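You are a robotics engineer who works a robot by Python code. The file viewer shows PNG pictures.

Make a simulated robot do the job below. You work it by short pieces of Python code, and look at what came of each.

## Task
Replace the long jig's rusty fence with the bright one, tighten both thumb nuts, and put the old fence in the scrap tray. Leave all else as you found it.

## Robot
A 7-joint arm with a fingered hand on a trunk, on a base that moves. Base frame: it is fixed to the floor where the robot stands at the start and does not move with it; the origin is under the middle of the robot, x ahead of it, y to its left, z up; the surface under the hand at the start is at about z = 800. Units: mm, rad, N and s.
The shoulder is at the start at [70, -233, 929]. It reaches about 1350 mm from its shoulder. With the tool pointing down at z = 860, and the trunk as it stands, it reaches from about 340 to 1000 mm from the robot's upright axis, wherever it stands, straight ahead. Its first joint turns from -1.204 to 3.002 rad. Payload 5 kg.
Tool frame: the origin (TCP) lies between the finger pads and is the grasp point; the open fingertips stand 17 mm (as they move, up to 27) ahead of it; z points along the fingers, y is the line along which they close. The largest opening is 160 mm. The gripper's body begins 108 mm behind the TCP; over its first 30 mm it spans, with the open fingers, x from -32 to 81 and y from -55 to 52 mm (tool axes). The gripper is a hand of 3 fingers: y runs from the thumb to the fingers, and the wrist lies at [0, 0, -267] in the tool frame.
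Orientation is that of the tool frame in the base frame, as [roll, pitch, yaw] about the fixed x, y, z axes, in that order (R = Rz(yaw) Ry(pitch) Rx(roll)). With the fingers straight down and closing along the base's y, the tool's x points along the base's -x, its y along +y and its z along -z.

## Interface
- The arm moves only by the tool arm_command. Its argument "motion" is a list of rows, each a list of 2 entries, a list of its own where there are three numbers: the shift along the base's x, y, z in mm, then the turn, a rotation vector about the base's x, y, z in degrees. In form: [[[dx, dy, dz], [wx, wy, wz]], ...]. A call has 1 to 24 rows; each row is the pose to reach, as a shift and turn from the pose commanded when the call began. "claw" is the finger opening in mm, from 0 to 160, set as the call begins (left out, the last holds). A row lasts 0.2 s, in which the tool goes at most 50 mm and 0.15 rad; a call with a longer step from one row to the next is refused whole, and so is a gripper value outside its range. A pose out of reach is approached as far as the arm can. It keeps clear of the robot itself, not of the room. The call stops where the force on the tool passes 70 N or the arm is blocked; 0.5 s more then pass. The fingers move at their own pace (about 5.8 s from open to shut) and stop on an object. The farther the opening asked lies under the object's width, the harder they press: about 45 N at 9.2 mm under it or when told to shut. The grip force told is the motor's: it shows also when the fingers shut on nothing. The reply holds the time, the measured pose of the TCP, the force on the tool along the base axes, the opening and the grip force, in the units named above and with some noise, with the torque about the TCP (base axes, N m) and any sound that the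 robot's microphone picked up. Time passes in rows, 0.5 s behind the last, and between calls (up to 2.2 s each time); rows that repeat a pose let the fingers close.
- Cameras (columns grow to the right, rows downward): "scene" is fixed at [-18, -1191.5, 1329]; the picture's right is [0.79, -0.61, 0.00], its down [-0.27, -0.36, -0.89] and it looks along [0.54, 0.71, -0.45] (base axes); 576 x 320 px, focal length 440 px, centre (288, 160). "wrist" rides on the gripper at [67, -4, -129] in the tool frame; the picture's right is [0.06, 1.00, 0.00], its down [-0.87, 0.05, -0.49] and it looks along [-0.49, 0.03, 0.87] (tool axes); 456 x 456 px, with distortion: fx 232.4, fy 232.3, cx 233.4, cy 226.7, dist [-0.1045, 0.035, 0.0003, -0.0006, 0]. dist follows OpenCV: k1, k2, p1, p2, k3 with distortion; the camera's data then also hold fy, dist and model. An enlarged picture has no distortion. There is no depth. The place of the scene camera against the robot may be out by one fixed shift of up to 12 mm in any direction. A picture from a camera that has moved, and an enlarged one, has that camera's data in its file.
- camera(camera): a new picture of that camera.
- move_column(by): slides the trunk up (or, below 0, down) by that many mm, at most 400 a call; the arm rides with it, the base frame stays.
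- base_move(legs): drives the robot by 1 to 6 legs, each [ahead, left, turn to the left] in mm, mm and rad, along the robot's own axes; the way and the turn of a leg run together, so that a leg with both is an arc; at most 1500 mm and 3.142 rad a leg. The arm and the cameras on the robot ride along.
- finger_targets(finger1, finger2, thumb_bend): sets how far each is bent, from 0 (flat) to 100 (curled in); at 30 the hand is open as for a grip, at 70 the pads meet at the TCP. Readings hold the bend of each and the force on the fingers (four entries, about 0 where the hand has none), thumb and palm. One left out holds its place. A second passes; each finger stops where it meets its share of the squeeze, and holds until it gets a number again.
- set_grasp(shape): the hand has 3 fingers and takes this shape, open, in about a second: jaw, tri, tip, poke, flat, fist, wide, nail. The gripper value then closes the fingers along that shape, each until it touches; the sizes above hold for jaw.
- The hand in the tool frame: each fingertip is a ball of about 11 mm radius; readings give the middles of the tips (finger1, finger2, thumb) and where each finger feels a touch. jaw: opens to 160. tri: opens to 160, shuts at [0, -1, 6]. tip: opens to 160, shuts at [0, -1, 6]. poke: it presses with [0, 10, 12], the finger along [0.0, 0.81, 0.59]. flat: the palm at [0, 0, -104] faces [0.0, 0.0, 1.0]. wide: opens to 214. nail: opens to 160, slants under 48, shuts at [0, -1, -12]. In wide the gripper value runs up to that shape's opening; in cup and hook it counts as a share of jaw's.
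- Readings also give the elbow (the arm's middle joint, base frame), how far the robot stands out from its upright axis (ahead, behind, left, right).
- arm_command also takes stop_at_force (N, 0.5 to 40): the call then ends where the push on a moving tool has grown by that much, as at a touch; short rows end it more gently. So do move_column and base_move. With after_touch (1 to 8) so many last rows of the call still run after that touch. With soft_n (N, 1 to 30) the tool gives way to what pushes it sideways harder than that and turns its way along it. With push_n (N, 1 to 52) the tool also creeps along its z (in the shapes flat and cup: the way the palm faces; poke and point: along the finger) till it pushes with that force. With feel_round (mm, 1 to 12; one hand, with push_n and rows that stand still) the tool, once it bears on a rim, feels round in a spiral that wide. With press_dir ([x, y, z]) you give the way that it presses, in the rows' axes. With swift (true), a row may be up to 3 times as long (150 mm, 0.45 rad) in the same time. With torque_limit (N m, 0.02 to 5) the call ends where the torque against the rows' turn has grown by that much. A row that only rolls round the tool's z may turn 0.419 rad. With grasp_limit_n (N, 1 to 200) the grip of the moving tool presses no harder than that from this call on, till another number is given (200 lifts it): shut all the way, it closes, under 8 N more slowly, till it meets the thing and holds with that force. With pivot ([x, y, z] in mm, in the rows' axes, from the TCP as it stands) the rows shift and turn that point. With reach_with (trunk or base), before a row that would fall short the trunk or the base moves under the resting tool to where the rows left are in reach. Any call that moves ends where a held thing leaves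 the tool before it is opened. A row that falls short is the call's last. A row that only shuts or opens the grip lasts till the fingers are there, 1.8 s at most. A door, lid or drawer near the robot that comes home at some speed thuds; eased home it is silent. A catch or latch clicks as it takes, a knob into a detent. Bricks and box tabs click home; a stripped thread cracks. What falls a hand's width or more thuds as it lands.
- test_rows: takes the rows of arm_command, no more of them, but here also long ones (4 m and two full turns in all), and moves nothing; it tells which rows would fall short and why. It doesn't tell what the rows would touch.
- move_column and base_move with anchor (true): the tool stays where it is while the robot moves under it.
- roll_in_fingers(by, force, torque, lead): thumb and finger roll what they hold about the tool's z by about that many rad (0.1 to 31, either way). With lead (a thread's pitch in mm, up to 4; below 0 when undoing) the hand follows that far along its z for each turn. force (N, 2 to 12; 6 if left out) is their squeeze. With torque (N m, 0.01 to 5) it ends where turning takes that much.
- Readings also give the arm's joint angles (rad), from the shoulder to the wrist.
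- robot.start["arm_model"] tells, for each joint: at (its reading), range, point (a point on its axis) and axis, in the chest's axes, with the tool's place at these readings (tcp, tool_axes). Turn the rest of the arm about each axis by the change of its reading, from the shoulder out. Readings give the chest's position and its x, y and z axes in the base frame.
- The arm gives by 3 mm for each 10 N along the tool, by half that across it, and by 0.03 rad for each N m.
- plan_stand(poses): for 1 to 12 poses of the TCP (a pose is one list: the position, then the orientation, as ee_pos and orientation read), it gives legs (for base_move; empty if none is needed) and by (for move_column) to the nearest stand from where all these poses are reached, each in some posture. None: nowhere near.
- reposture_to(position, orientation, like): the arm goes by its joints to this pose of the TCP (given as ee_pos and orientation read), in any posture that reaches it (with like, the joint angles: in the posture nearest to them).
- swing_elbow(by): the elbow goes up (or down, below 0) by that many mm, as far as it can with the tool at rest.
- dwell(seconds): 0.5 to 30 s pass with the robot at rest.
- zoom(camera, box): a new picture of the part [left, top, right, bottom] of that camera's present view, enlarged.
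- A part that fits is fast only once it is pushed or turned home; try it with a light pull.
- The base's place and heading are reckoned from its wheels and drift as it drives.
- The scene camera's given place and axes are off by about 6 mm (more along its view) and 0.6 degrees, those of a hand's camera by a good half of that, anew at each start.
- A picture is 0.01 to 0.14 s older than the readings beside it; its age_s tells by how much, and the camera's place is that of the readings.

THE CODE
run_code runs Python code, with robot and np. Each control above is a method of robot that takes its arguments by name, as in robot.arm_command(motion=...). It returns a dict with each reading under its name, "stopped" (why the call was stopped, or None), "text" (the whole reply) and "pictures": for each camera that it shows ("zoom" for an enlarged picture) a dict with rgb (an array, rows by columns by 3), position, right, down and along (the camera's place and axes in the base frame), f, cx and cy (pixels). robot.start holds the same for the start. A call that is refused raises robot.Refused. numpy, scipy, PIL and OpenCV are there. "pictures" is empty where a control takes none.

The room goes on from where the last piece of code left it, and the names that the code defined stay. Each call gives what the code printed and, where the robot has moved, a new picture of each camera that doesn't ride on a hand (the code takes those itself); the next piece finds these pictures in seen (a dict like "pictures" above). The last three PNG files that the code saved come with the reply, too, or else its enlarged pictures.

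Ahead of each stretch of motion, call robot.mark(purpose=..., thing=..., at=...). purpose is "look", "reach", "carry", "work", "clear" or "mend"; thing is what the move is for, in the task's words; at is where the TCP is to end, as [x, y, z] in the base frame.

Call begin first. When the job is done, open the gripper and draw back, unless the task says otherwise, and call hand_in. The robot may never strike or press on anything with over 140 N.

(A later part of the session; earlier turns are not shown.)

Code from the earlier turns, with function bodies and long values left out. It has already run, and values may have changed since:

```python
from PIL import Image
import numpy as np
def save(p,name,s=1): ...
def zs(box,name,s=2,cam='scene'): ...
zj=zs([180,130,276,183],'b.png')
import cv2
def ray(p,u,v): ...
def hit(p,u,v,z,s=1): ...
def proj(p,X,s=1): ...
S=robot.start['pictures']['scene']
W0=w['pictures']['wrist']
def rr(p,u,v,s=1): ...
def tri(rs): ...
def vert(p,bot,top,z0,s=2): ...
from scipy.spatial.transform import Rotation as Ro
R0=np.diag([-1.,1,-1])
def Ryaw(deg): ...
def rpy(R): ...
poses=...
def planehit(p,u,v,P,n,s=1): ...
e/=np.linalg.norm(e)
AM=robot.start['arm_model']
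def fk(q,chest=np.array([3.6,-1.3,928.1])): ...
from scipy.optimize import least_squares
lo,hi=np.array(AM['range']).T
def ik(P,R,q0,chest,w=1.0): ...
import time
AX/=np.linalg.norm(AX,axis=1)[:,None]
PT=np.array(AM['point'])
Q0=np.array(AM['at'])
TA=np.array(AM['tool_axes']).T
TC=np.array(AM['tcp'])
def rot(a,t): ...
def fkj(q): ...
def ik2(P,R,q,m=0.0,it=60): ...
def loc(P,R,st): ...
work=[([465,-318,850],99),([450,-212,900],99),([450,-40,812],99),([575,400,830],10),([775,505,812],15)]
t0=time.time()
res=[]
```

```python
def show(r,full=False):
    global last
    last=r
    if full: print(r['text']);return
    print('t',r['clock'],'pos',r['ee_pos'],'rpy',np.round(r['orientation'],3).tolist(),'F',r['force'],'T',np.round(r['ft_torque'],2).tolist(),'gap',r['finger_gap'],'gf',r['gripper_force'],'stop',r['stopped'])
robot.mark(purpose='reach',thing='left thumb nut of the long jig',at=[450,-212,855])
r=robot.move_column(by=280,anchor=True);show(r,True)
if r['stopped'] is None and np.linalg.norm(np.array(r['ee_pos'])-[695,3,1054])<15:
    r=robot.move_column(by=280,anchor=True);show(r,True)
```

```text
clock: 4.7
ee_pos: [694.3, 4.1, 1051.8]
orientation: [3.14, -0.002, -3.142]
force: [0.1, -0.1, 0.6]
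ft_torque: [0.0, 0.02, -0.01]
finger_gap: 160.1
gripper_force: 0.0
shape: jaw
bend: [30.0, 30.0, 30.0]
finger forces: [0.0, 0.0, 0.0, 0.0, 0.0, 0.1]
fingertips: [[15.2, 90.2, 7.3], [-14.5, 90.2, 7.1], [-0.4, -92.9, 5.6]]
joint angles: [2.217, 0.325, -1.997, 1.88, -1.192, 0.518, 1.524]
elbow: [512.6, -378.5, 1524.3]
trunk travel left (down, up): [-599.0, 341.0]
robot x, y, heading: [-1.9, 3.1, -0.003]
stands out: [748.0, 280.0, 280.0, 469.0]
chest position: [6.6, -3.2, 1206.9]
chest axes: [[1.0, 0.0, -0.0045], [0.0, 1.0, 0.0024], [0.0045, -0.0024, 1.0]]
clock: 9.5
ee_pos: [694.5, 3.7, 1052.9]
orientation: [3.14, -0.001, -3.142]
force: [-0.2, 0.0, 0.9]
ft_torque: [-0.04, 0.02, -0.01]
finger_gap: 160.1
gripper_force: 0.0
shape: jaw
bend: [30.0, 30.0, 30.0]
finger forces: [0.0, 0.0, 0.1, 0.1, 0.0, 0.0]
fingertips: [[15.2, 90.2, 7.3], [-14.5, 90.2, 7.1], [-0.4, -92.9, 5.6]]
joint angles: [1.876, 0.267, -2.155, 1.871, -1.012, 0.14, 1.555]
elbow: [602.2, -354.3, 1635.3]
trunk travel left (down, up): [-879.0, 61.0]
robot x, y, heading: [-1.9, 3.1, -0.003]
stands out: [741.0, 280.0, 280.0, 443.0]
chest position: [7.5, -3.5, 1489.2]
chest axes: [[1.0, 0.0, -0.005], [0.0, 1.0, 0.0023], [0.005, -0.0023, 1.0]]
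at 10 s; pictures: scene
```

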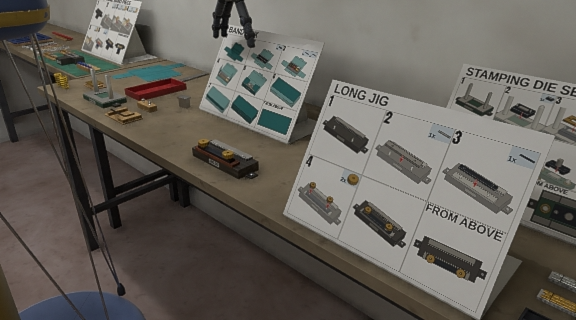

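```python
zs([30,45,190,134],'a.png')
zs([0,0,160,89],'b.png')
print('leg',hit(S,93,249,0))
r=robot.base_move(legs=[[0,300,0]],anchor=True);show(r,True)
```

```text
leg [269.8 724.7   0. ]
clock: 16.1
ee_pos: [694.9, -4.1, 1053.5]
orientation: [3.139, -0.001, 3.137]
force: [-0.8, -0.2, -0.6]
ft_torque: [0.02, -0.03, 0.01]
finger_gap: 160.1
gripper_force: 0.0
shape: jaw
bend: [30.0, 30.0, 30.0]
finger forces: [0.0, 0.0, 0.0, 0.0, 0.0, 0.0]
fingertips: [[13.9, 89.8, 6.0], [-15.5, 89.9, 6.9], [-0.4, -92.9, 5.6]]
joint angles: [1.993, 0.73, -2.36, 1.974, -1.0, 0.099, 1.148]
elbow: [478.3, -292.6, 1644.3]
trunk travel left (down, up): [-879.0, 61.0]
robot x, y, heading: [5.7, 298.8, -0.002]
stands out: [755.0, 280.0, 280.0, 694.0]
chest position: [9.8, 290.1, 1487.5]
chest axes: [[1.0, -0.0052, -0.0044], [0.0052, 1.0, 0.0042], [0.0044, -0.0043, 1.0]]
at 16 s; pictures: scene, a.png, b.png
```

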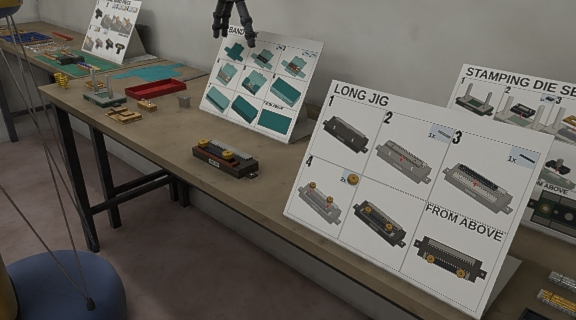

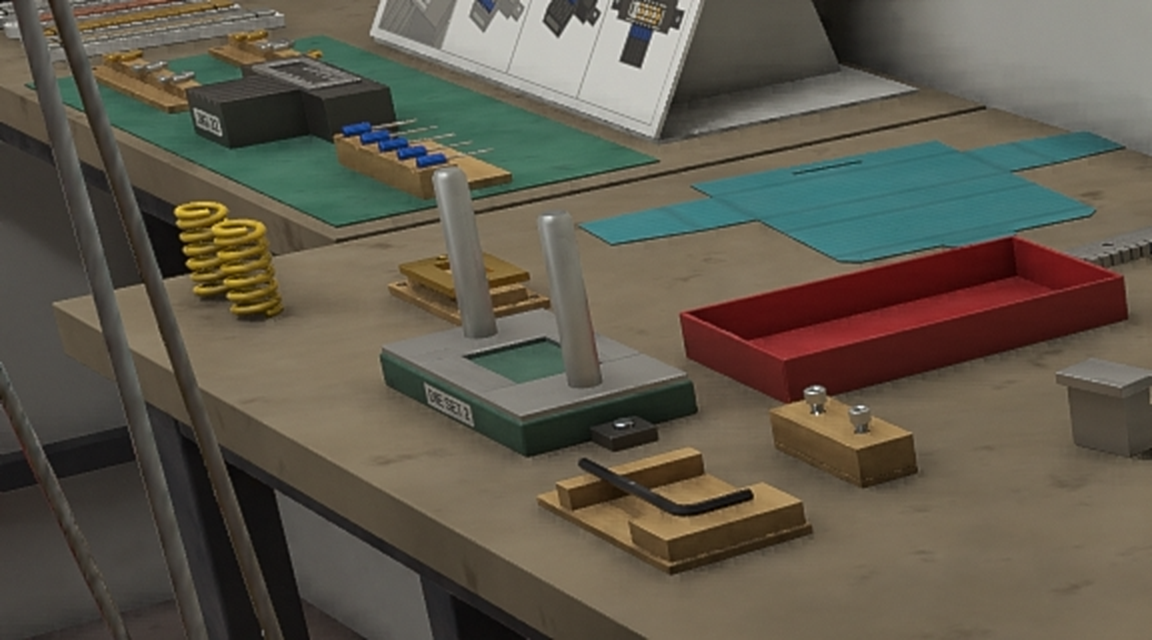

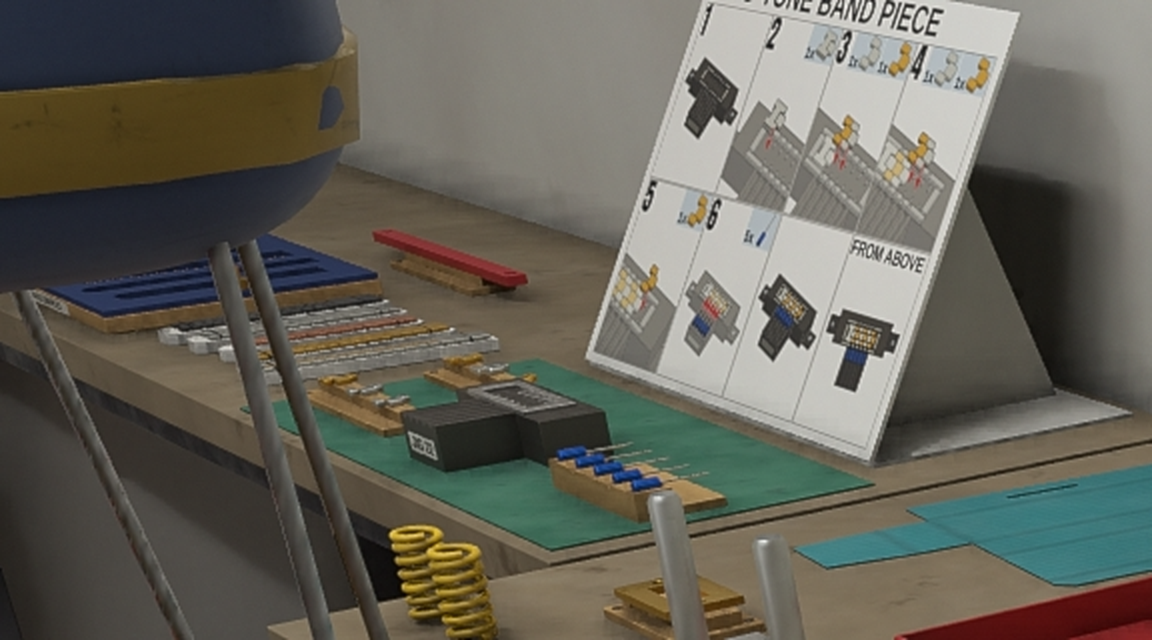

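```python
def Rof(r): return Ro.from_euler('xyz',r['orientation']).as_matrix()
def yawof(R): return float(np.degrees(np.arctan2(-R[0,1],R[1,1])))
cmdP=np.array(last['ee_pos'],float);cmdR=Rof(last)
def sync(r=None):
    global cmdP,cmdR
    r=r or last; cmdP=np.array(r['ee_pos'],float);cmdR=Rof(r)
def curve(pts,rad=30):
    pts=[np.array(p,float) for p in pts];out=[pts[0]]
    for i in range(1,len(pts)-1):
        a,b,c=pts[i-1:i+2];la=np.linalg.norm(a-b);lc=np.linalg.norm(c-b)
        p=b+(a-b)*min(rad/la,.5);q=b+(c-b)*min(rad/lc,.5)
        for t in np.linspace(0,1,15): out.append((1-t)**2*p+2*t*(1-t)*b+t*t*q)
    out.append(pts[-1]);out=np.array(out)
    s=np.r_[0,np.cumsum(np.linalg.norm(np.diff(out,axis=0),axis=1))]
    return out,s
def rows_for(way,R=None,step=30,rad=30,n=None,tw=(0,1)):
    R=cmdR if R is None else R
    out,s=curve([cmdP]+list(way),rad);L=s[-1]
    rv=Ro.from_matrix(R@cmdR.T).as_rotvec()
    if n is None: n=int(max(2,np.ceil(1.35*L/step),np.ceil(1.35*np.linalg.norm(rv)/0.135/(tw[1]-tw[0]))))
    n=min(n,24)
    t=(np.arange(n)+.5)/n; v=np.minimum(1,np.minimum(t,1-t)/0.25); f=np.cumsum(v)/v.sum()
    rows=[]
    for x in f:
        p=np.array([np.interp(x*L,s,out[:,k]) for k in range(3)])
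        g=np.clip((x-tw[0])/(tw[1]-tw[0]),0,1)
        rows.append([(p-cmdP).tolist(),np.degrees(rv*g).tolist()])
    return rows,out[-1],R
def go(*way,R=None,step=30,rad=30,n=None,tw=(0,1),hold=0,full=False,**kw):
    global cmdP,cmdR
    rows,P,R=rows_for(way,R,step,rad,n,tw)
    rows+= [rows[-1]]*hold
    r=robot.arm_command(motion=rows,**kw);show(r,full)
    if r['stopped'] or 'push_n' in kw or 'soft_n' in kw: sync(r)
    else: cmdP,cmdR=P,R
    return r
def wpic(name=None,box=None,s=2):
    p=robot.camera(camera='wrist')['pictures']['wrist'] if box is None else robot.zoom(camera='wrist',box=[int(round(b)) for b in box])['pictures']['zoom']
    if name: save(p,name,s)
    return p
rows,_,_=rows_for([[446,-220,935]],Ryaw(99))
print(len(rows),robot.test_rows(motion=rows)['text'])
robot.mark(purpose='reach',thing='left thumb nut of the long jig',at=[446,-220,858])
r=robot.set_grasp(shape='tip');show(r);print(r['fingertips'])
r=go([446,-220,935],R=Ryaw(99),claw=48,full=True)
W1=wpic('a.png')
```

```text
18 every row is in reach
fingertips at the last pose, as now bent (base frame): [[359.0, -247.0, 931.0], [355.0, -217.0, 931.0], [537.0, -204.0, 932.0]]
t 17.0 pos [695.0, -4.3, 1053.5] rpy [3.139, -0.001, 3.137] F [-0.3, -0.2, 0.6] T [0.01, 0.01, 0.04] gap 160.1 gf 0.1 stop None
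[[13.9, 89.8, 6.0], [-15.5, 89.9, 6.9], [-0.4, -92.9, 5.6]]
clock: 21.7
ee_pos: [445.0, -217.7, 935.8]
orientation: [3.137, 0.0, -1.412]
force: [-0.5, -0.5, -0.3]
ft_torque: [0.01, 0.04, 0.04]
finger_gap: 47.7
gripper_force: 0.2
shape: tip
bend: [58.0, 58.0, 58.0]
finger forces: [0.0, 0.0, 0.0, 0.0, 0.0, 0.0]
fingertips: [[14.8, 33.7, 5.7], [-14.9, 33.7, 6.1], [0.4, -35.8, 4.6]]
joint angles: [1.703, 1.44, -2.21, 2.217, -1.148, -0.288, -1.025]
elbow: [174.1, -488.6, 1477.5]
joints allow a turn about the tool's z of: [4.014, -1.92]
trunk travel left (down, up): [-879.0, 61.0]
robot x, y, heading: [5.7, 298.8, -0.002]
stands out: [537.0, 280.0, 280.0, 884.0]
chest position: [6.3, 288.2, 1486.7]
chest axes: [[1.0, -0.0052, -0.0023], [0.0052, 1.0, 0.0059], [0.0023, -0.006, 1.0]]
at 22 s; pictures: scene, a.png
```

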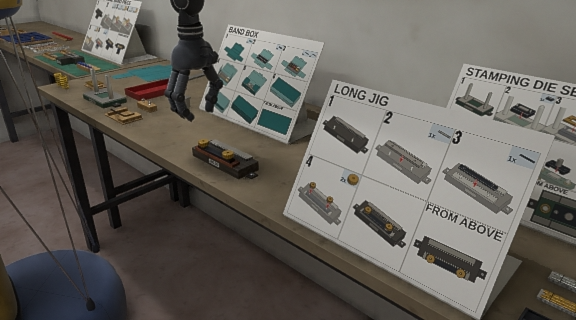

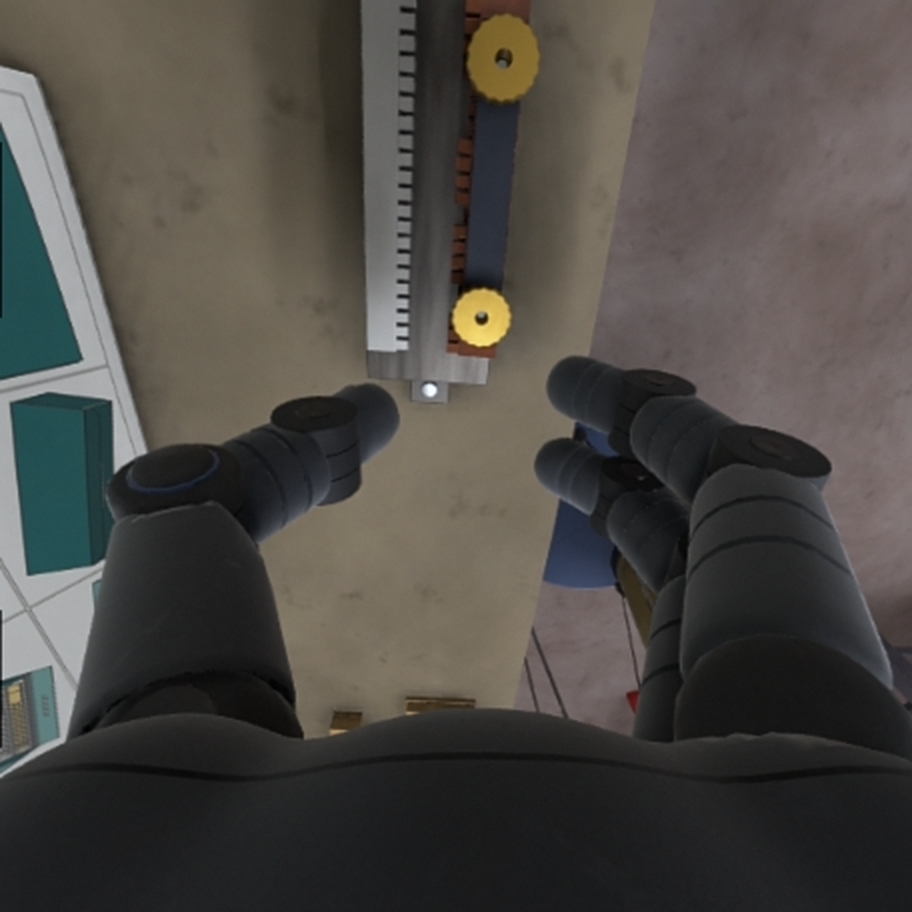

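```python
def wz(u,v,name=None,h=38,s=2):
    u=int(round(min(max(u,h),456-h)));v=int(round(min(max(v,h),456-h)))
    return wpic(name,[u-h,v-h,u+h,v+h],s)
A1=wz(241,159,'a.png');B1=wz(251,38,'b.png');T1=wz(236,200,'c.png',h=80)
for p in (W1,A1,B1,T1): print({k:(np.round(v,4).tolist() if k not in('rgb','model') else 0) for k,v in p.items()})
print(tri([rr(W1,481.5,317,2),rr(zj,280,134,2)]),tri([rr(W1,503,58,2),rr(zj,576,273,2)]))
```

```text
{'position': [460.9, -283.3, 1064.8], 'right': [-0.9755, -0.2198, 0.0039], 'down': [-0.1895, 0.8496, 0.492], 'along': [-0.1114, 0.4792, -0.8706], 'f': 232.4, 'cx': 233.4, 'cy': 226.7, 'fy': 232.3, 'dist': [-0.1045, 0.035, 0.0003, -0.0006, 0.0], 'model': 0, 'age_s': 0.041, 'rgb': 0}
{'position': [460.9, -283.3, 1064.8], 'right': [-0.9755, -0.2198, 0.0039], 'down': [-0.1895, 0.8496, 0.492], 'along': [-0.1114, 0.4792, -0.8706], 'f': 1345.4, 'cx': 182.4, 'cy': 628.1, 'age_s': 0.041, 'rgb': 0}
{'position': [460.9, -283.3, 1064.8], 'right': [-0.9755, -0.2198, 0.0039], 'down': [-0.1895, 0.8496, 0.492], 'along': [-0.1114, 0.4792, -0.8706], 'f': 1201.8, 'cx': 128.5, 'cy': 1269.2, 'age_s': 0.041, 'rgb': 0}
{'position': [460.9, -283.3, 1064.8], 'right': [-0.9755, -0.2198, 0.0039], 'down': [-0.1895, 0.8496, 0.492], 'along': [-0.1114, 0.4792, -0.8706], 'f': 640.9, 'cx': 220.0, 'cy': 305.4, 'age_s': 0.041, 'rgb': 0}
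(array([ 441.2, -238.1,  864. ]), [3.33, 3.33]) (array([ 457. , -330.9,  862.1]), [0.98, 0.98])
at 22 s; pictures: a.png, b.png, c.png
```

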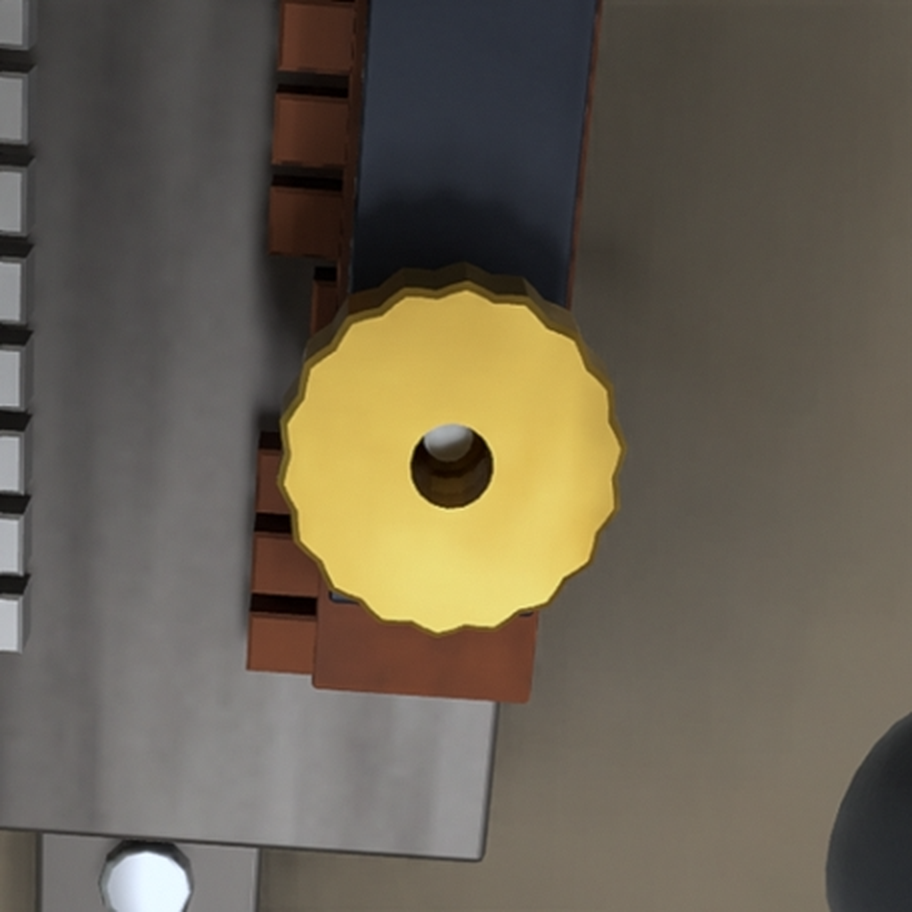

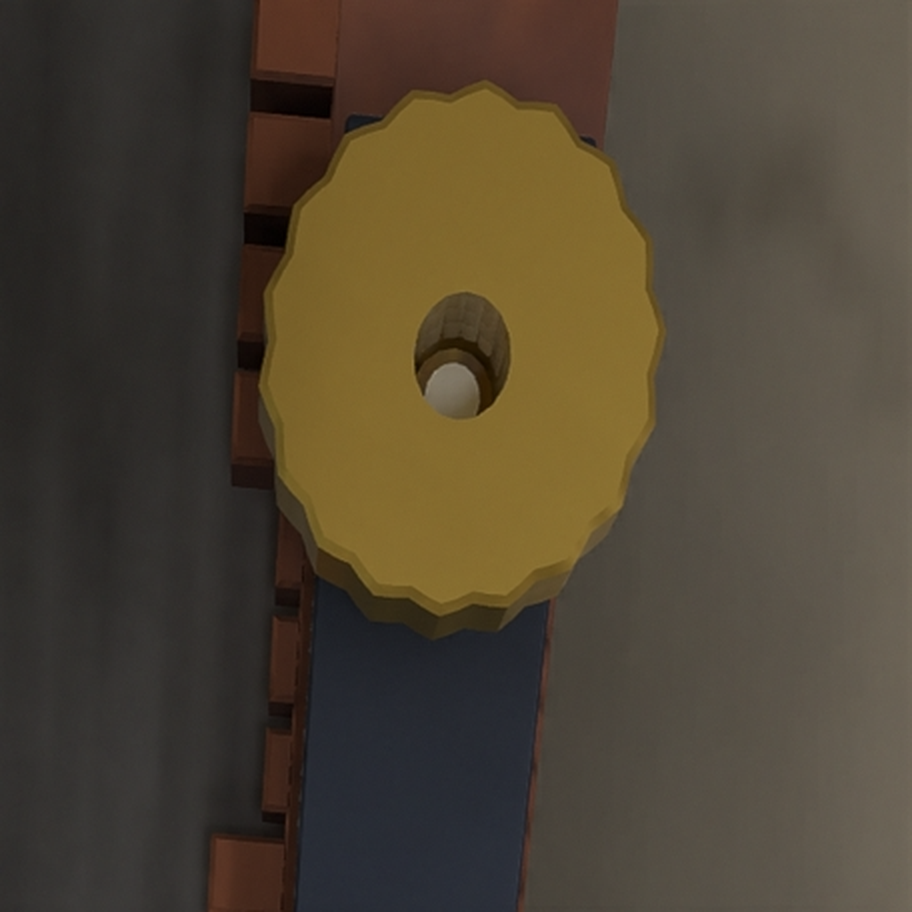

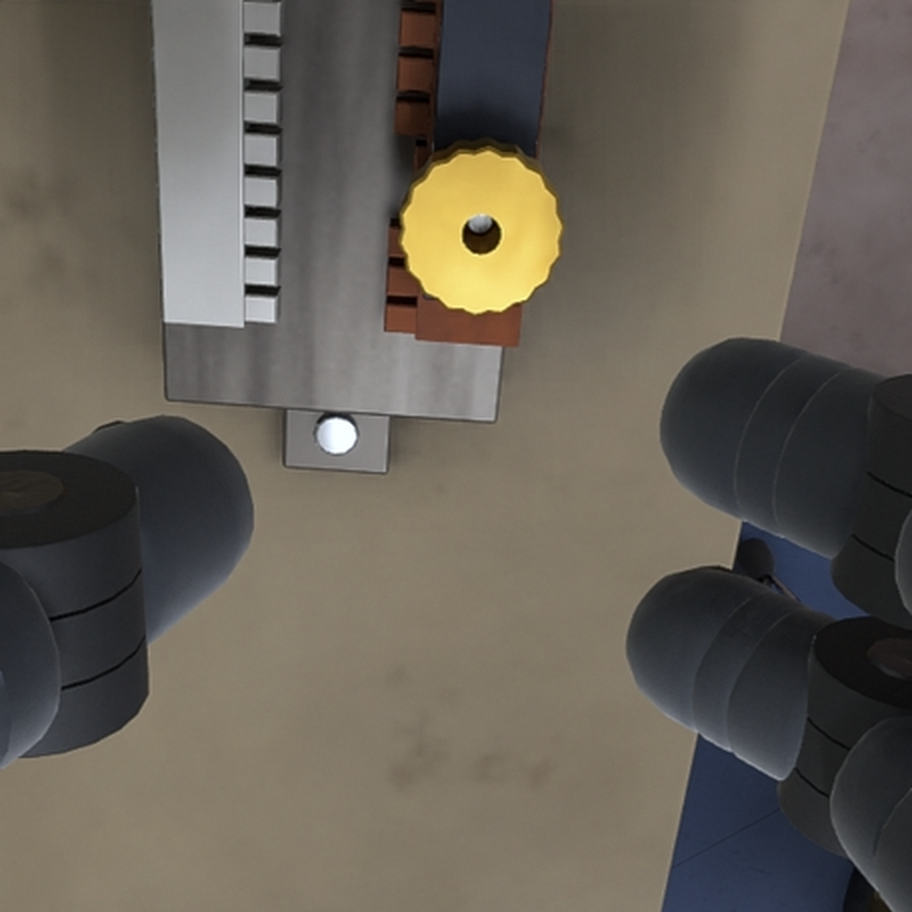

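```python
from PIL import ImageDraw
def tipsW(r): return np.array(r['ee_pos'])+np.array(r['fingertips'])@Rof(r).T
def over(p,name,r=None,pts=(),s=2,rad=11):
    im=Image.fromarray(np.asarray(p['rgb']).astype(np.uint8));im=im.resize((im.width*s,im.height*s),Image.LANCZOS);d=ImageDraw.Draw(im)
    if r is not None:
        for c in tipsW(r):
            v=c-p['position'];v/=np.linalg.norm(v);a=np.cross(v,p['down']);a/=np.linalg.norm(a);b=np.cross(v,a)
            d.line([tuple(proj(p,c+rad*(a*np.cos(t)+b*np.sin(t)),s)) for t in np.linspace(0,2*np.pi,50)],fill=(0,255,0))
    for X in pts:
        u,v=proj(p,X,s);d.line([u-6,v,u+6,v],fill=(255,0,0));d.line([u,v-6,u,v+6],fill=(255,0,0))
    im.save(name)
r1=last
over(T1,'a.png',last)
S1=robot.zoom(camera='scene',box=[140,92,250,153])['pictures']['zoom'];over(S1,'b.png',last)
```

```text
at 22 s; pictures: a.png, b.png
```

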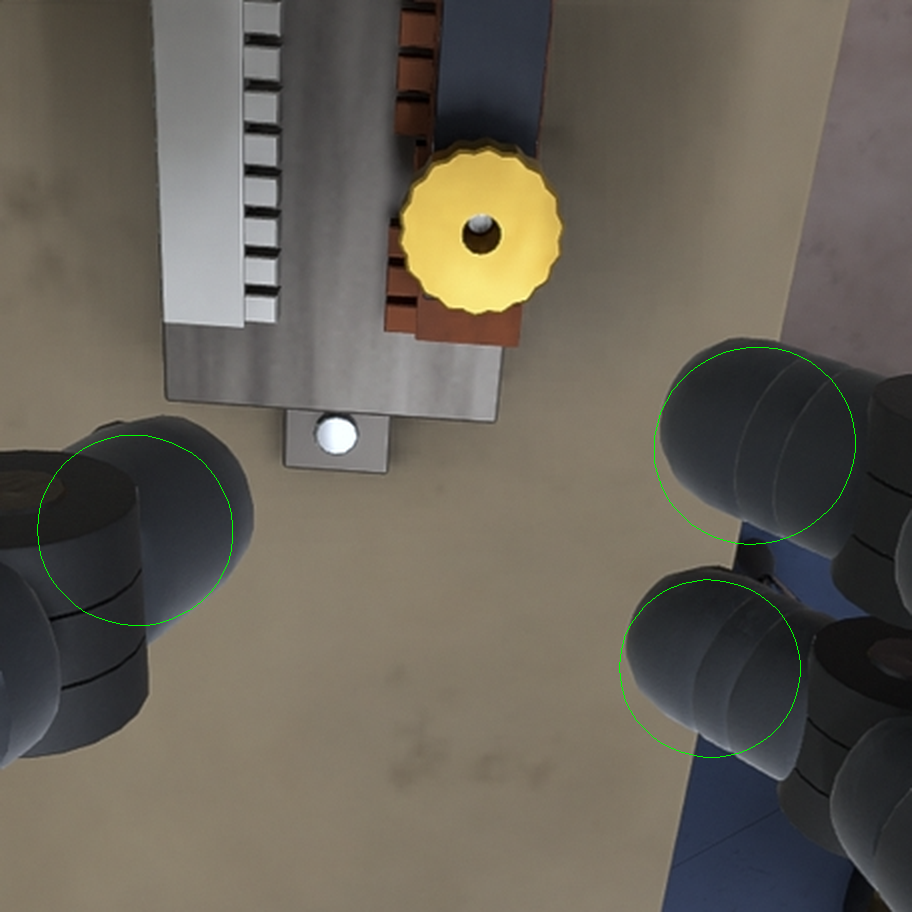

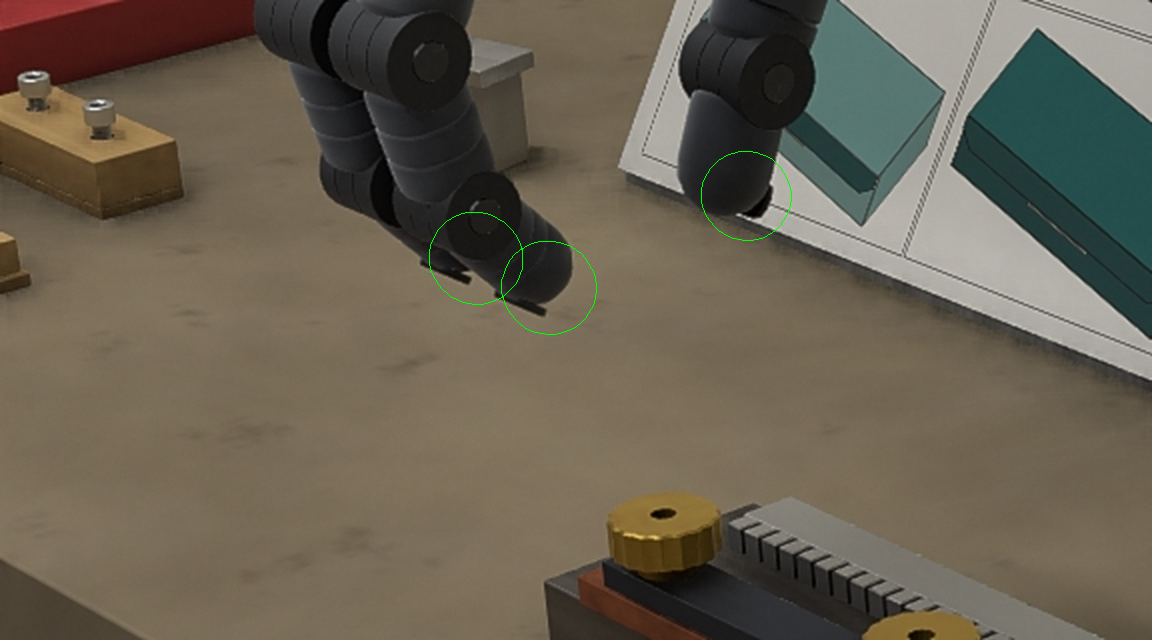

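```python
from scipy.ndimage import map_coordinates,gaussian_filter
def edge_pts(p,c,r0,angs,s=2,w=14,ell=1.0):
    im=gaussian_filter(np.asarray(p['rgb']).astype(float),(0.7,0.7,0));out=[]
    for a in np.radians(angs):
        rs=np.arange(r0-w,r0+w,0.25);u=(c[0]+rs*np.cos(a)+.5)/s-.5;v=(c[1]+ell*rs*np.sin(a)+.5)/s-.5
        pr=np.stack([map_coordinates(im[...,k],[v,u],order=3) for k in range(3)],1)
        g=np.linalg.norm(np.gradient(pr,axis=0),axis=1);i=np.argmax(g);out.append((u[i],v[i]))
    return np.array(out)
def cone(p,pts):
    D=np.array([ray(p,*q)[1] for q in pts])
    for _ in range(2):
        n=np.linalg.lstsq(D,np.ones(len(D)),rcond=None)[0];res=np.abs(D@n-1);D=D[res<=np.percentile(res,85)]
    return n/np.linalg.norm(n),np.arccos(1/np.linalg.norm(n))
tw_=tipsW(r1)
for p,c,r0,an,i in [(T1,(752,428),90,range(125,280,4),0),(T1,(708,648),81,range(125,272,4),1),(T1,(156,512),97,range(-100,45,4),2),(S1,(531,263),41,range(-30,80,4),0),(S1,(724,170),46,range(70,185,4),2)]:
    n,al=cone(p,edge_pts(p,c,r0,an,w=8));d=tw_[i]-p['position'];L=np.linalg.norm(d);off=n*L-d
    print(i,'rad',round(L*np.sin(al),2),'off right,down,along',np.round([off@p['right'],off@p['down'],off@p['along']],2).tolist())
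```

```text
0 rad 9.62 off right,down,along [-0.77, -2.47, -0.15]
1 rad 9.57 off right,down,along [-0.53, -3.04, 0.22]
2 rad 10.92 off right,down,along [2.33, -2.37, 0.37]
0 rad 10.14 off right,down,along [-4.55, -5.97, -1.57]
2 rad 11.12 off right,down,along [-5.42, -6.23, -1.68]
at 22 s; pictures: none, as the robot has not moved
```

```python
def ring(p,c,rad,s=1):
    v=c-p['position'];v/=np.linalg.norm(v);a=np.cross(p['down'],v);a/=np.linalg.norm(a);b=np.cross(v,a);return a,b
def tipfit(p,c,rad,angs,w=2.5):
    im=gaussian_filter(np.asarray(p['rgb']).astype(float),(0.6,0.6,0));L=np.linalg.norm(c-p['position'])
    for it in range(2):
        a,b=ring(p,c,rad);pts=[]
        for t in np.radians(list(angs)):
            uv=np.array([proj(p,c+x*(a*np.cos(t)+b*np.sin(t))) for x in np.arange(rad-w,rad+w,0.05)])
            pr=np.stack([map_coordinates(im[...,k],[uv[:,1],uv[:,0]],order=3) for k in range(3)],1)
            pts.append(uv[np.argmax(np.linalg.norm(np.gradient(pr,axis=0),axis=1))])
        D=np.array([ray(p,*q)[1] for q in pts])
        s=least_squares(lambda x:np.linalg.norm(np.cross(D,c+x[0]*a+x[1]*b-p['position']),axis=1)-rad,[0,0],loss='soft_l1',f_scale=0.1)
        c=c+s.x[0]*a+s.x[1]*b;w=1.5
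    d=c-p['position'];return d/np.linalg.norm(d),np.median(np.abs(s.fun))
def axes(p): return np.array([p['right'],p['down'],p['along']],float).T
def shifted(p,dc): q=dict(p);q['position']=np.array(p['position'])+axes(p)@dc;return q
dc=np.array([-0.8,2.6,-3.5])
obs=[]
for p,r in ((T1,r1),(W0,robot.start)):
    for i,(rad,an) in enumerate([(10,range(135,275,5)),(10,range(135,265,5)),(11,range(-90,40,5))]):
        c=tipsW(r)[i];d,e=tipfit(shifted(p,dc),c,rad,an);obs.append((axes(p).T@(c-p['position']),axes(p).T@d));print(i,round(e,2))
dc,e=tri(obs);print(dc,e)
ds=np.array([5.0,6.1,1.6])
for a,b in ((rr(shifted(A1,dc),452,465,2),rr(shifted(zj,ds),280,134,2)),(rr(shifted(B1,dc),462,355,2),rr(shifted(zj,ds),576,273,2))): print(tri([a,b]))
print('jig corner',tri([rr(shifted(A1,dc),483,860,2),rr(shifted(zj,ds),145,212,2)]))
print('fence corner',tri([rr(shifted(A1,dc),529,703,2),rr(shifted(zj,ds),183,207,2)]))
```

```text
0 0.05
1 0.06
2 0.08
0 0.09
1 0.06
2 0.86
[-0.2  2.9 -1.4] [0.51, 0.25, 2.04, 0.17, 0.22, 1.53]
(array([ 443.2, -235.6,  856.3]), [0.68, 0.68])
(array([ 458.6, -332.4,  855. ]), [1.66, 1.66])
jig corner (array([ 428.9, -193.7,  826.3]), [0.57, 0.57])
fence corner (array([ 429.7, -212. ,  834. ]), [0.73, 0.73])
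at 22 s; pictures: none, as the robot has not moved
```

```python
YJ=99.0
NA=np.array([443.2,-235.6,855.7]);NB=np.array([458.6,-332.4,855.7])
ty=Ryaw(YJ)[:,1];tx=Ryaw(YJ)[:,0]
robot.mark(purpose='reach',thing='left thumb nut of the long jig',at=[444.5,-235.4,856])
sync();r2=go(NA-1.5*ty+[0,0,22],R=Ryaw(YJ),step=18,claw=40)
W2=wpic();print(proj(shifted(W2,dc),NA),proj(shifted(W2,dc),NB))
A2=wz(*proj(shifted(W2,dc),NA));over(shifted(A2,dc),'a.png',r2,[NA])
B2=wz(*proj(shifted(W2,dc),NB));over(shifted(B2,dc),'b.png',None,[NB])
S2=robot.zoom(camera='scene',box=[165,118,261,171])['pictures']['zoom'];over(shifted(S2,ds),'c.png',r2,[NA,NB])
```

```text
t 23.2 pos [444.9, -236.6, 878.4] rpy [-3.136, 0.0, -1.411] F [0.5, 0.8, 0.1] T [0.0, -0.01, -0.03] gap 39.1 gf 0.0 stop None
[236.5 198.6] [248.7  34.1]
at 23 s; pictures: scene, a.png, b.png, c.png
```

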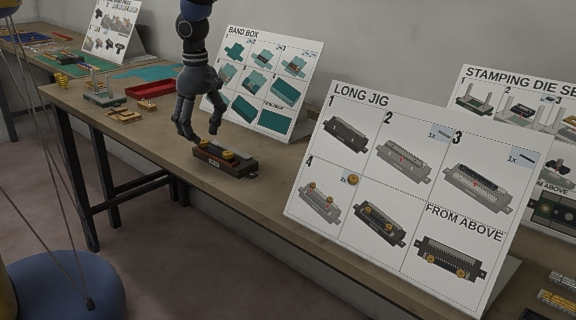

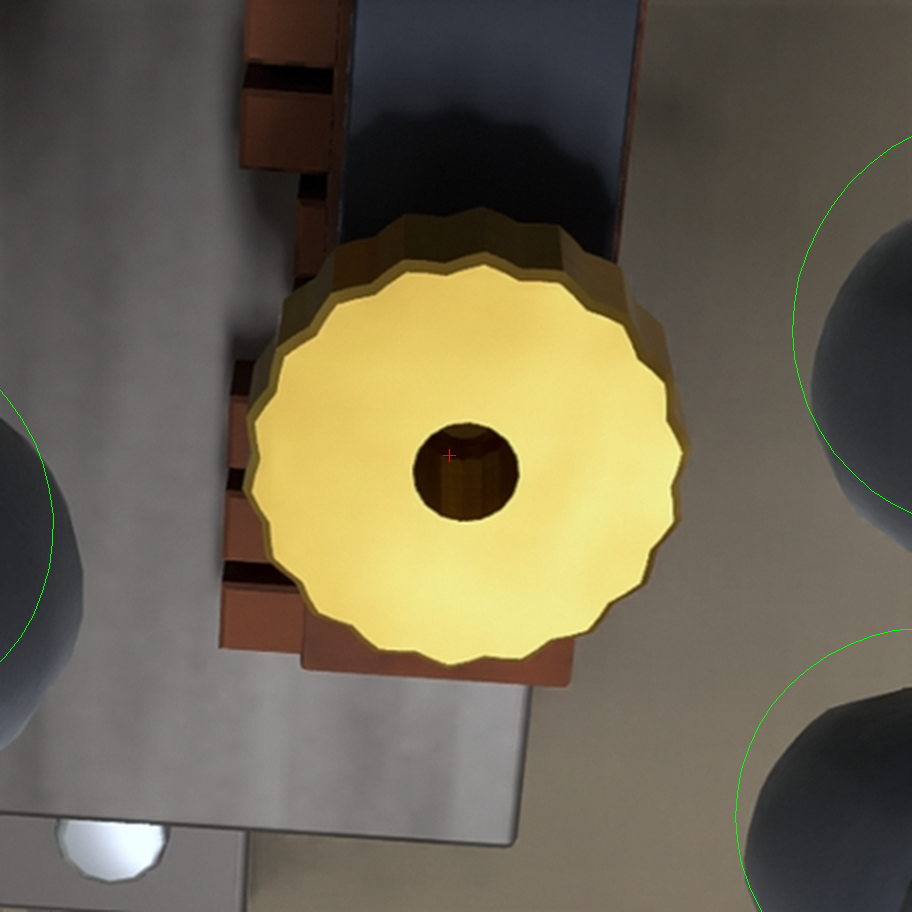

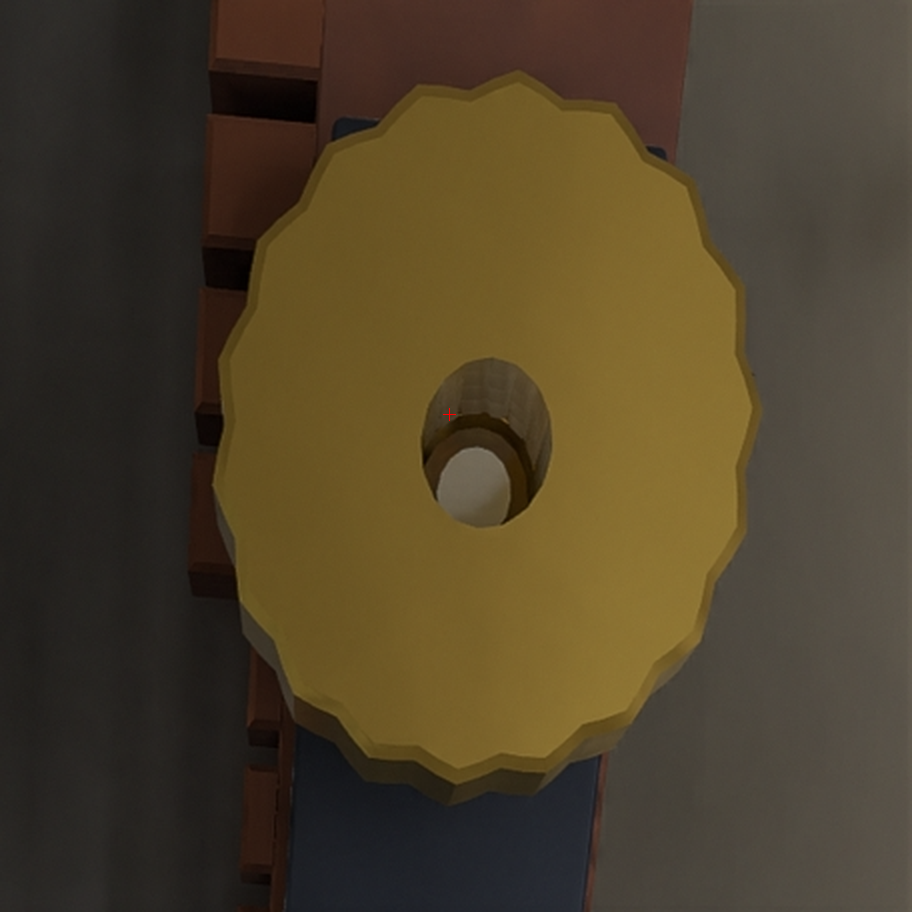

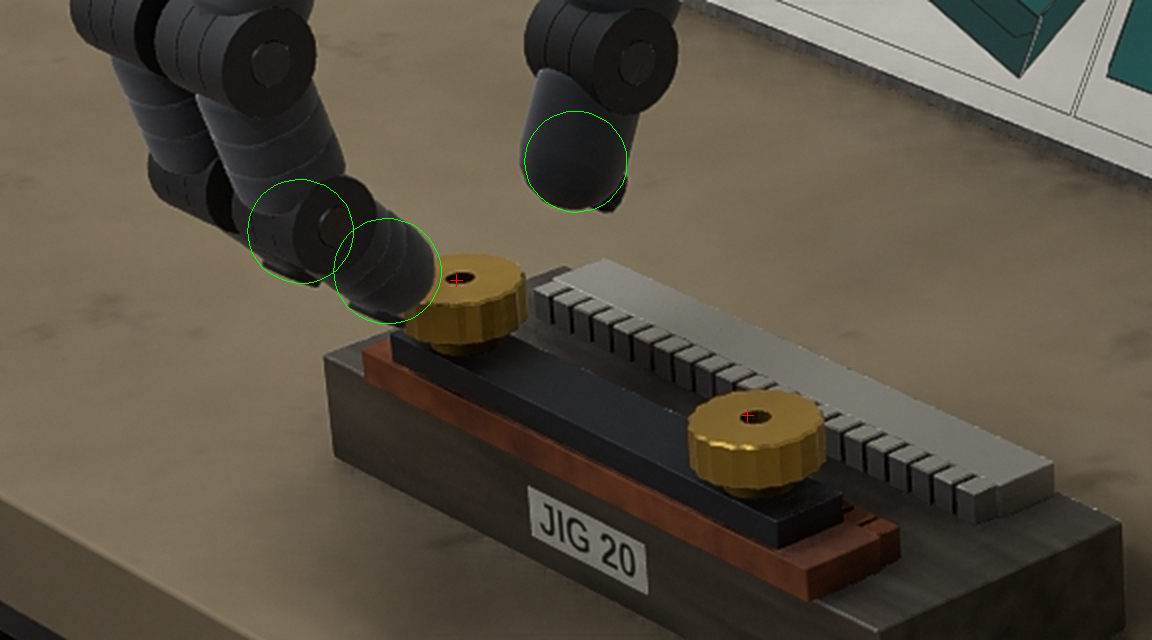

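```python
W2b=wpic()
for p,r in ((W0,robot.start),(W1,r1),(W2,r2),(A2,r2),(B2,r2),(W2b,r2)):
    R=Rof(r);print(p['position'],R.T@(p['position']-r['ee_pos']),np.round((R.T@axes(p)).T,4).tolist())
print(r2['text'])
print(robot.camera(camera='wrist').keys())
```

```text
[ 626.8    0.3 1183.6] [  68.6   -2.5 -129.6] [[0.0621, 0.9981, 0.0015], [-0.8686, 0.0547, -0.4925], [-0.4915, 0.0293, 0.8704]]
[ 460.9 -283.3 1064.8] [  67.3   -4.7 -129. ] [[0.0628, 0.998, 0.0007], [-0.8689, 0.055, -0.4918], [-0.4908, 0.0302, 0.8707]]
[ 459.1 -300.6 1008.8] [  65.4   -4.6 -130.4] [[0.0611, 0.9981, -0.0005], [-0.868, 0.0528, -0.4938], [-0.4929, 0.0306, 0.8695]]
[ 459.1 -300.6 1008.8] [  65.4   -4.6 -130.4] [[0.0611, 0.9981, -0.0005], [-0.868, 0.0528, -0.4938], [-0.4929, 0.0306, 0.8695]]
[ 459.1 -300.6 1008.8] [  65.4   -4.6 -130.4] [[0.0611, 0.9981, -0.0005], [-0.868, 0.0528, -0.4938], [-0.4929, 0.0306, 0.8695]]
[ 459.1 -300.6 1008.8] [  65.4   -4.6 -130.4] [[0.0611, 0.9981, -0.0005], [-0.868, 0.0528, -0.4938], [-0.4929, 0.0306, 0.8695]]
clock: 23.2
ee_pos: [444.9, -236.6, 878.4]
orientation: [-3.136, 0.0, -1.411]
force: [0.5, 0.8, 0.1]
ft_torque: [0.0, -0.01, -0.03]
finger_gap: 39.1
gripper_force: 0.0
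shape: tip
bend: [60.0, 60.0, 60.0]
finger forces: [0.0, 0.1, 0.1, 0.0, 0.0, 0.0]
fingertips: [[14.8, 29.7, 6.4], [-15.3, 30.2, 6.2], [0.1, -31.4, 4.9]]
joint angles: [1.503, 1.424, -2.133, 2.126, -1.018, -0.332, -1.124]
elbow: [183.4, -488.8, 1460.9]
joints allow a turn about the tool's z of: [4.014, -1.745]
trunk travel left (down, up): [-879.0, 61.0]
robot x, y, heading: [5.7, 298.8, -0.002]
stands out: [533.0, 280.0, 280.0, 882.0]
chest position: [5.7, 287.4, 1488.0]
chest axes: [[1.0, -0.0053, -0.0024], [0.0053, 1.0, 0.006], [0.0024, -0.006, 1.0]]
dict_keys(['stopped', 'text', 'taken', 'pictures'])
at 23 s; pictures: none, as the robot has not moved
```

```python
for k in range(4):
    r=robot.dwell(seconds=0.5);show(r);p=wz(236,199)
    R=Rof(r);print('   ',p['position'],R.T@(p['position']-r['ee_pos']),np.round(p['along'],4).tolist(),r['fingertips'])
    e=edge_pts(p,(466,472),51,range(0,360,10),w=10);print('   ',np.round(cv2.fitEllipse(e.astype(np.float32))[0],2).tolist())
print(r['text'])
```

```text
t 23.7 pos [445.2, -237.0, 878.7] rpy [-3.136, 0.0, -1.411] F [0.8, -0.4, -1.2] T [-0.01, 0.01, -0.01] gap 39.1 gf 0.1 stop None
    [ 459.3 -301.  1009.1] [  65.4   -4.5 -130.4] [-0.103, 0.4825, -0.8698] [[14.8, 29.7, 6.4], [-15.3, 30.2, 6.2], [0.1, -31.4, 4.9]]
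    [237.68, 237.34]
t 24.2 pos [445.2, -237.0, 878.8] rpy [-3.136, 0.0, -1.411] F [0.2, 0.5, 0.2] T [0.03, -0.01, -0.05] gap 39.1 gf 0.2 stop None
    [ 459.3 -301.  1009.2] [  65.4   -4.5 -130.4] [-0.1029, 0.4824, -0.8698] [[14.8, 29.7, 6.4], [-15.3, 30.2, 6.2], [0.1, -31.4, 4.9]]
    [237.35, 236.99]
t 24.7 pos [445.2, -237.0, 878.8] rpy [-3.136, 0.0, -1.411] F [-1.2, -0.1, 0.4] T [0.0, 0.0, 0.0] gap 39.1 gf 0.0 stop None
    [ 459.3 -301.  1009.2] [  65.4   -4.5 -130.4] [-0.103, 0.4824, -0.8699] [[14.8, 29.7, 6.4], [-15.3, 30.2, 6.2], [0.1, -31.4, 4.9]]
    [237.33, 237.1]
t 25.2 pos [445.2, -237.0, 878.8] rpy [-3.136, 0.0, -1.411] F [0.8, 0.2, 0.4] T [0.02, 0.0, 0.0] gap 39.1 gf 0.1 stop None
    [ 459.3 -301.  1009.1] [  65.4   -4.5 -130.3] [-0.103, 0.4824, -0.8698] [[14.8, 29.7, 6.4], [-15.3, 30.2, 6.2], [0.1, -31.4, 4.9]]
    [237.32, 237.04]
clock: 25.2
ee_pos: [445.2, -237.0, 878.8]
orientation: [-3.136, 0.0, -1.411]
force: [0.8, 0.2, 0.4]
mean force: [0.02, 0.01, -0.13]
ft_torque: [0.02, 0.0, 0.0]
finger_gap: 39.1
gripper_force: 0.1
shape: tip
bend: [60.0, 60.0, 60.0]
finger forces: [0.0, 0.0, 0.0, 0.1, 0.1, 0.0]
fingertips: [[14.8, 29.7, 6.4], [-15.3, 30.2, 6.2], [0.1, -31.4, 4.9]]
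joint angles: [1.504, 1.426, -2.133, 2.126, -1.018, -0.332, -1.126]
elbow: [182.0, -485.0, 1462.0]
trunk travel left (down, up): [-879.0, 61.0]
robot x, y, heading: [5.7, 298.8, -0.002]
stands out: [533.0, 280.0, 280.0, 882.0]
chest position: [5.6, 287.4, 1488.0]
chest axes: [[1.0, -0.0052, -0.0023], [0.0052, 1.0, 0.006], [0.0023, -0.006, 1.0]]
at 25 s; pictures: scene, 047_zoom.png, 049_zoom.png, 051_zoom.png
```

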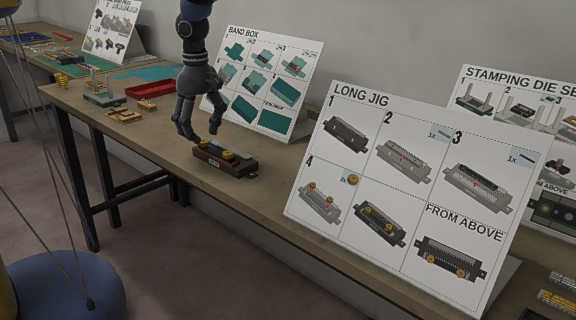

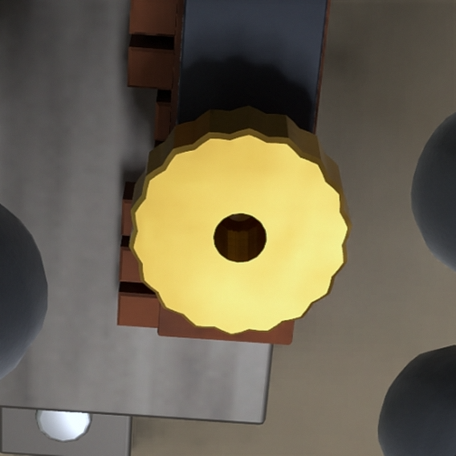

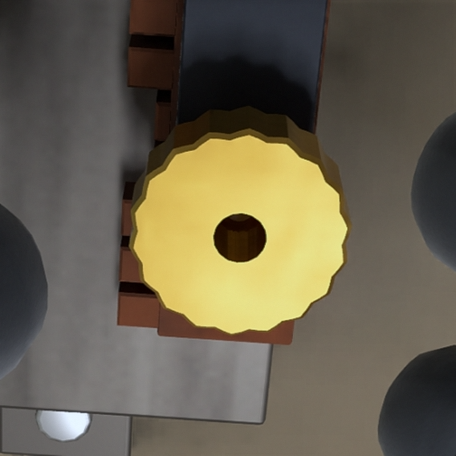

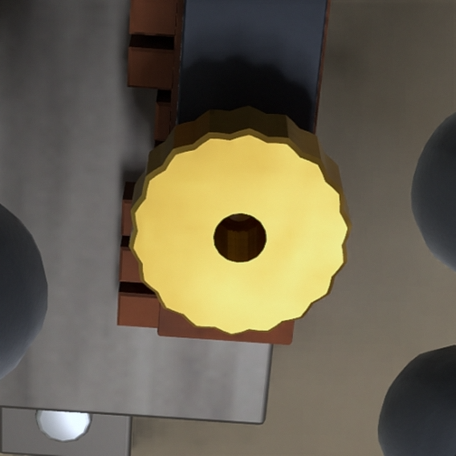

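```python
r2=last
T2=wz(236,205,h=75);A2=wz(236,199);B2=wz(249,38)
S2=robot.zoom(camera='scene',box=[165,118,261,171])['pictures']['zoom']
MR=Ro.from_matrix(np.array([[0.0621,0.9981,0.0005],[-0.8685,0.0542,-0.4927],[-0.4917,0.03,0.8702]]).T).as_matrix()
MP=np.array([66.4,-4.3,-133.])
def mount(p,r=None):
    r=r or last;q=dict(p);R=Rof(r);q['position']=np.array(r['ee_pos'])+R@MP;q['right'],q['down'],q['along']=(R@MR).T;return q
TIPS=[(10,range(135,275,5)),(10,range(135,265,5)),(11,range(-90,40,5))]
for p,r in ((W0,robot.start),(T1,r1),(T2,r2)):
    q=mount(p,r)
    for i,(rad,an) in enumerate(TIPS):
        c=tipsW(r)[i];d,e=tipfit(q,c,rad,an);v=c-q['position'];print(i,np.round(axes(q).T@(d*np.linalg.norm(v)-v),2).tolist(),round(e,2))
for p,r in ((S1,r1),(S2,r2)):
    q=shifted(p,ds)
    for i,rad,an in ((0,10,range(-40,60,5)),(2,11,range(85,185,5))):
        c=tipsW(r)[i];d,e=tipfit(q,c,rad,an,w=1.5);v=c-q['position'];print('scene',i,np.round(axes(q).T@(d*np.linalg.norm(v)-v),2).tolist(),round(e,2))
def holec(p,c,r0,ell=1.0,w=10):
    e=edge_pts(p,c,r0,range(0,360,8),w=w,ell=ell);return cv2.fitEllipse(e.astype(np.float32))[0]
ha1=holec(A1,(452,465),41);ha2=holec(A2,(476,475),51);hb1=holec(B1,(462,355),47,1.33);hb2=holec(B2,(487,445),65,1.3)
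print(ha1,ha2,hb1,hb2)
for nm,f in (('reported',lambda p,r:p),('mount',mount)):
    print(nm,tri([ray(f(A1,r1),*ha1),ray(f(A2,r2),*ha2)]),tri([ray(f(B1,r1),*hb1),ray(f(B2,r2),*hb2)]))
    print('  +scene',tri([rr(shifted(zj,ds),280,134,2),ray(f(A2,r2),*ha2)]),tri([rr(shifted(zj,ds),576,273,2),ray(f(B2,r2),*hb2)]))
over(mount(T2),'a.png',r2,[NA]);save(B2,'b.png',2);save(A2,'c.png',2)
```

```text
0 [-0.9, 0.71, 0.64] 0.09
1 [-1.15, 0.83, 0.58] 0.05
2 [1.06, -2.29, 0.4] 0.55
0 [0.53, 0.07, -0.12] 0.05
1 [0.65, 0.11, -0.14] 0.07
2 [2.14, 0.15, 0.5] 0.08
0 [0.65, 0.24, -0.1] 0.06
1 [0.25, -0.32, -0.04] 0.07
2 [1.7, -0.05, 0.33] 0.11
scene 0 [0.56, 0.19, 0.14] 0.07
scene 2 [-0.46, 0.05, -0.08] 0.12
scene 0 [-0.41, -0.77, -0.12] 0.09
scene 2 [-1.12, -0.74, -0.24] 0.08
(225.41213989257812, 232.711669921875) (239.51390075683594, 237.45082092285156) (230.7601776123047, 177.4234619140625) (243.90573120117188, 227.798583984375)
reported (array([ 442.7, -237.1,  853.9]), [0.18, 0.18]) (array([ 456.9, -336. ,  841.6]), [0.21, 0.21])
  +scene (array([ 442.7, -238.4,  857.2]), [0.15, 0.15]) (array([ 458.2, -333.7,  855.7]), [1.39, 1.39])
mount (array([ 441. , -232.8,  843.3]), [0.02, 0.02]) (array([ 455.4, -352.3,  772.3]), [0.27, 0.27])
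  +scene (array([ 442.5, -238.6,  857.4]), [0.04, 0.04]) (array([ 457.8, -335.1,  856.4]), [1.01, 1.01])
at 25 s; pictures: a.png, b.png, c.png
```

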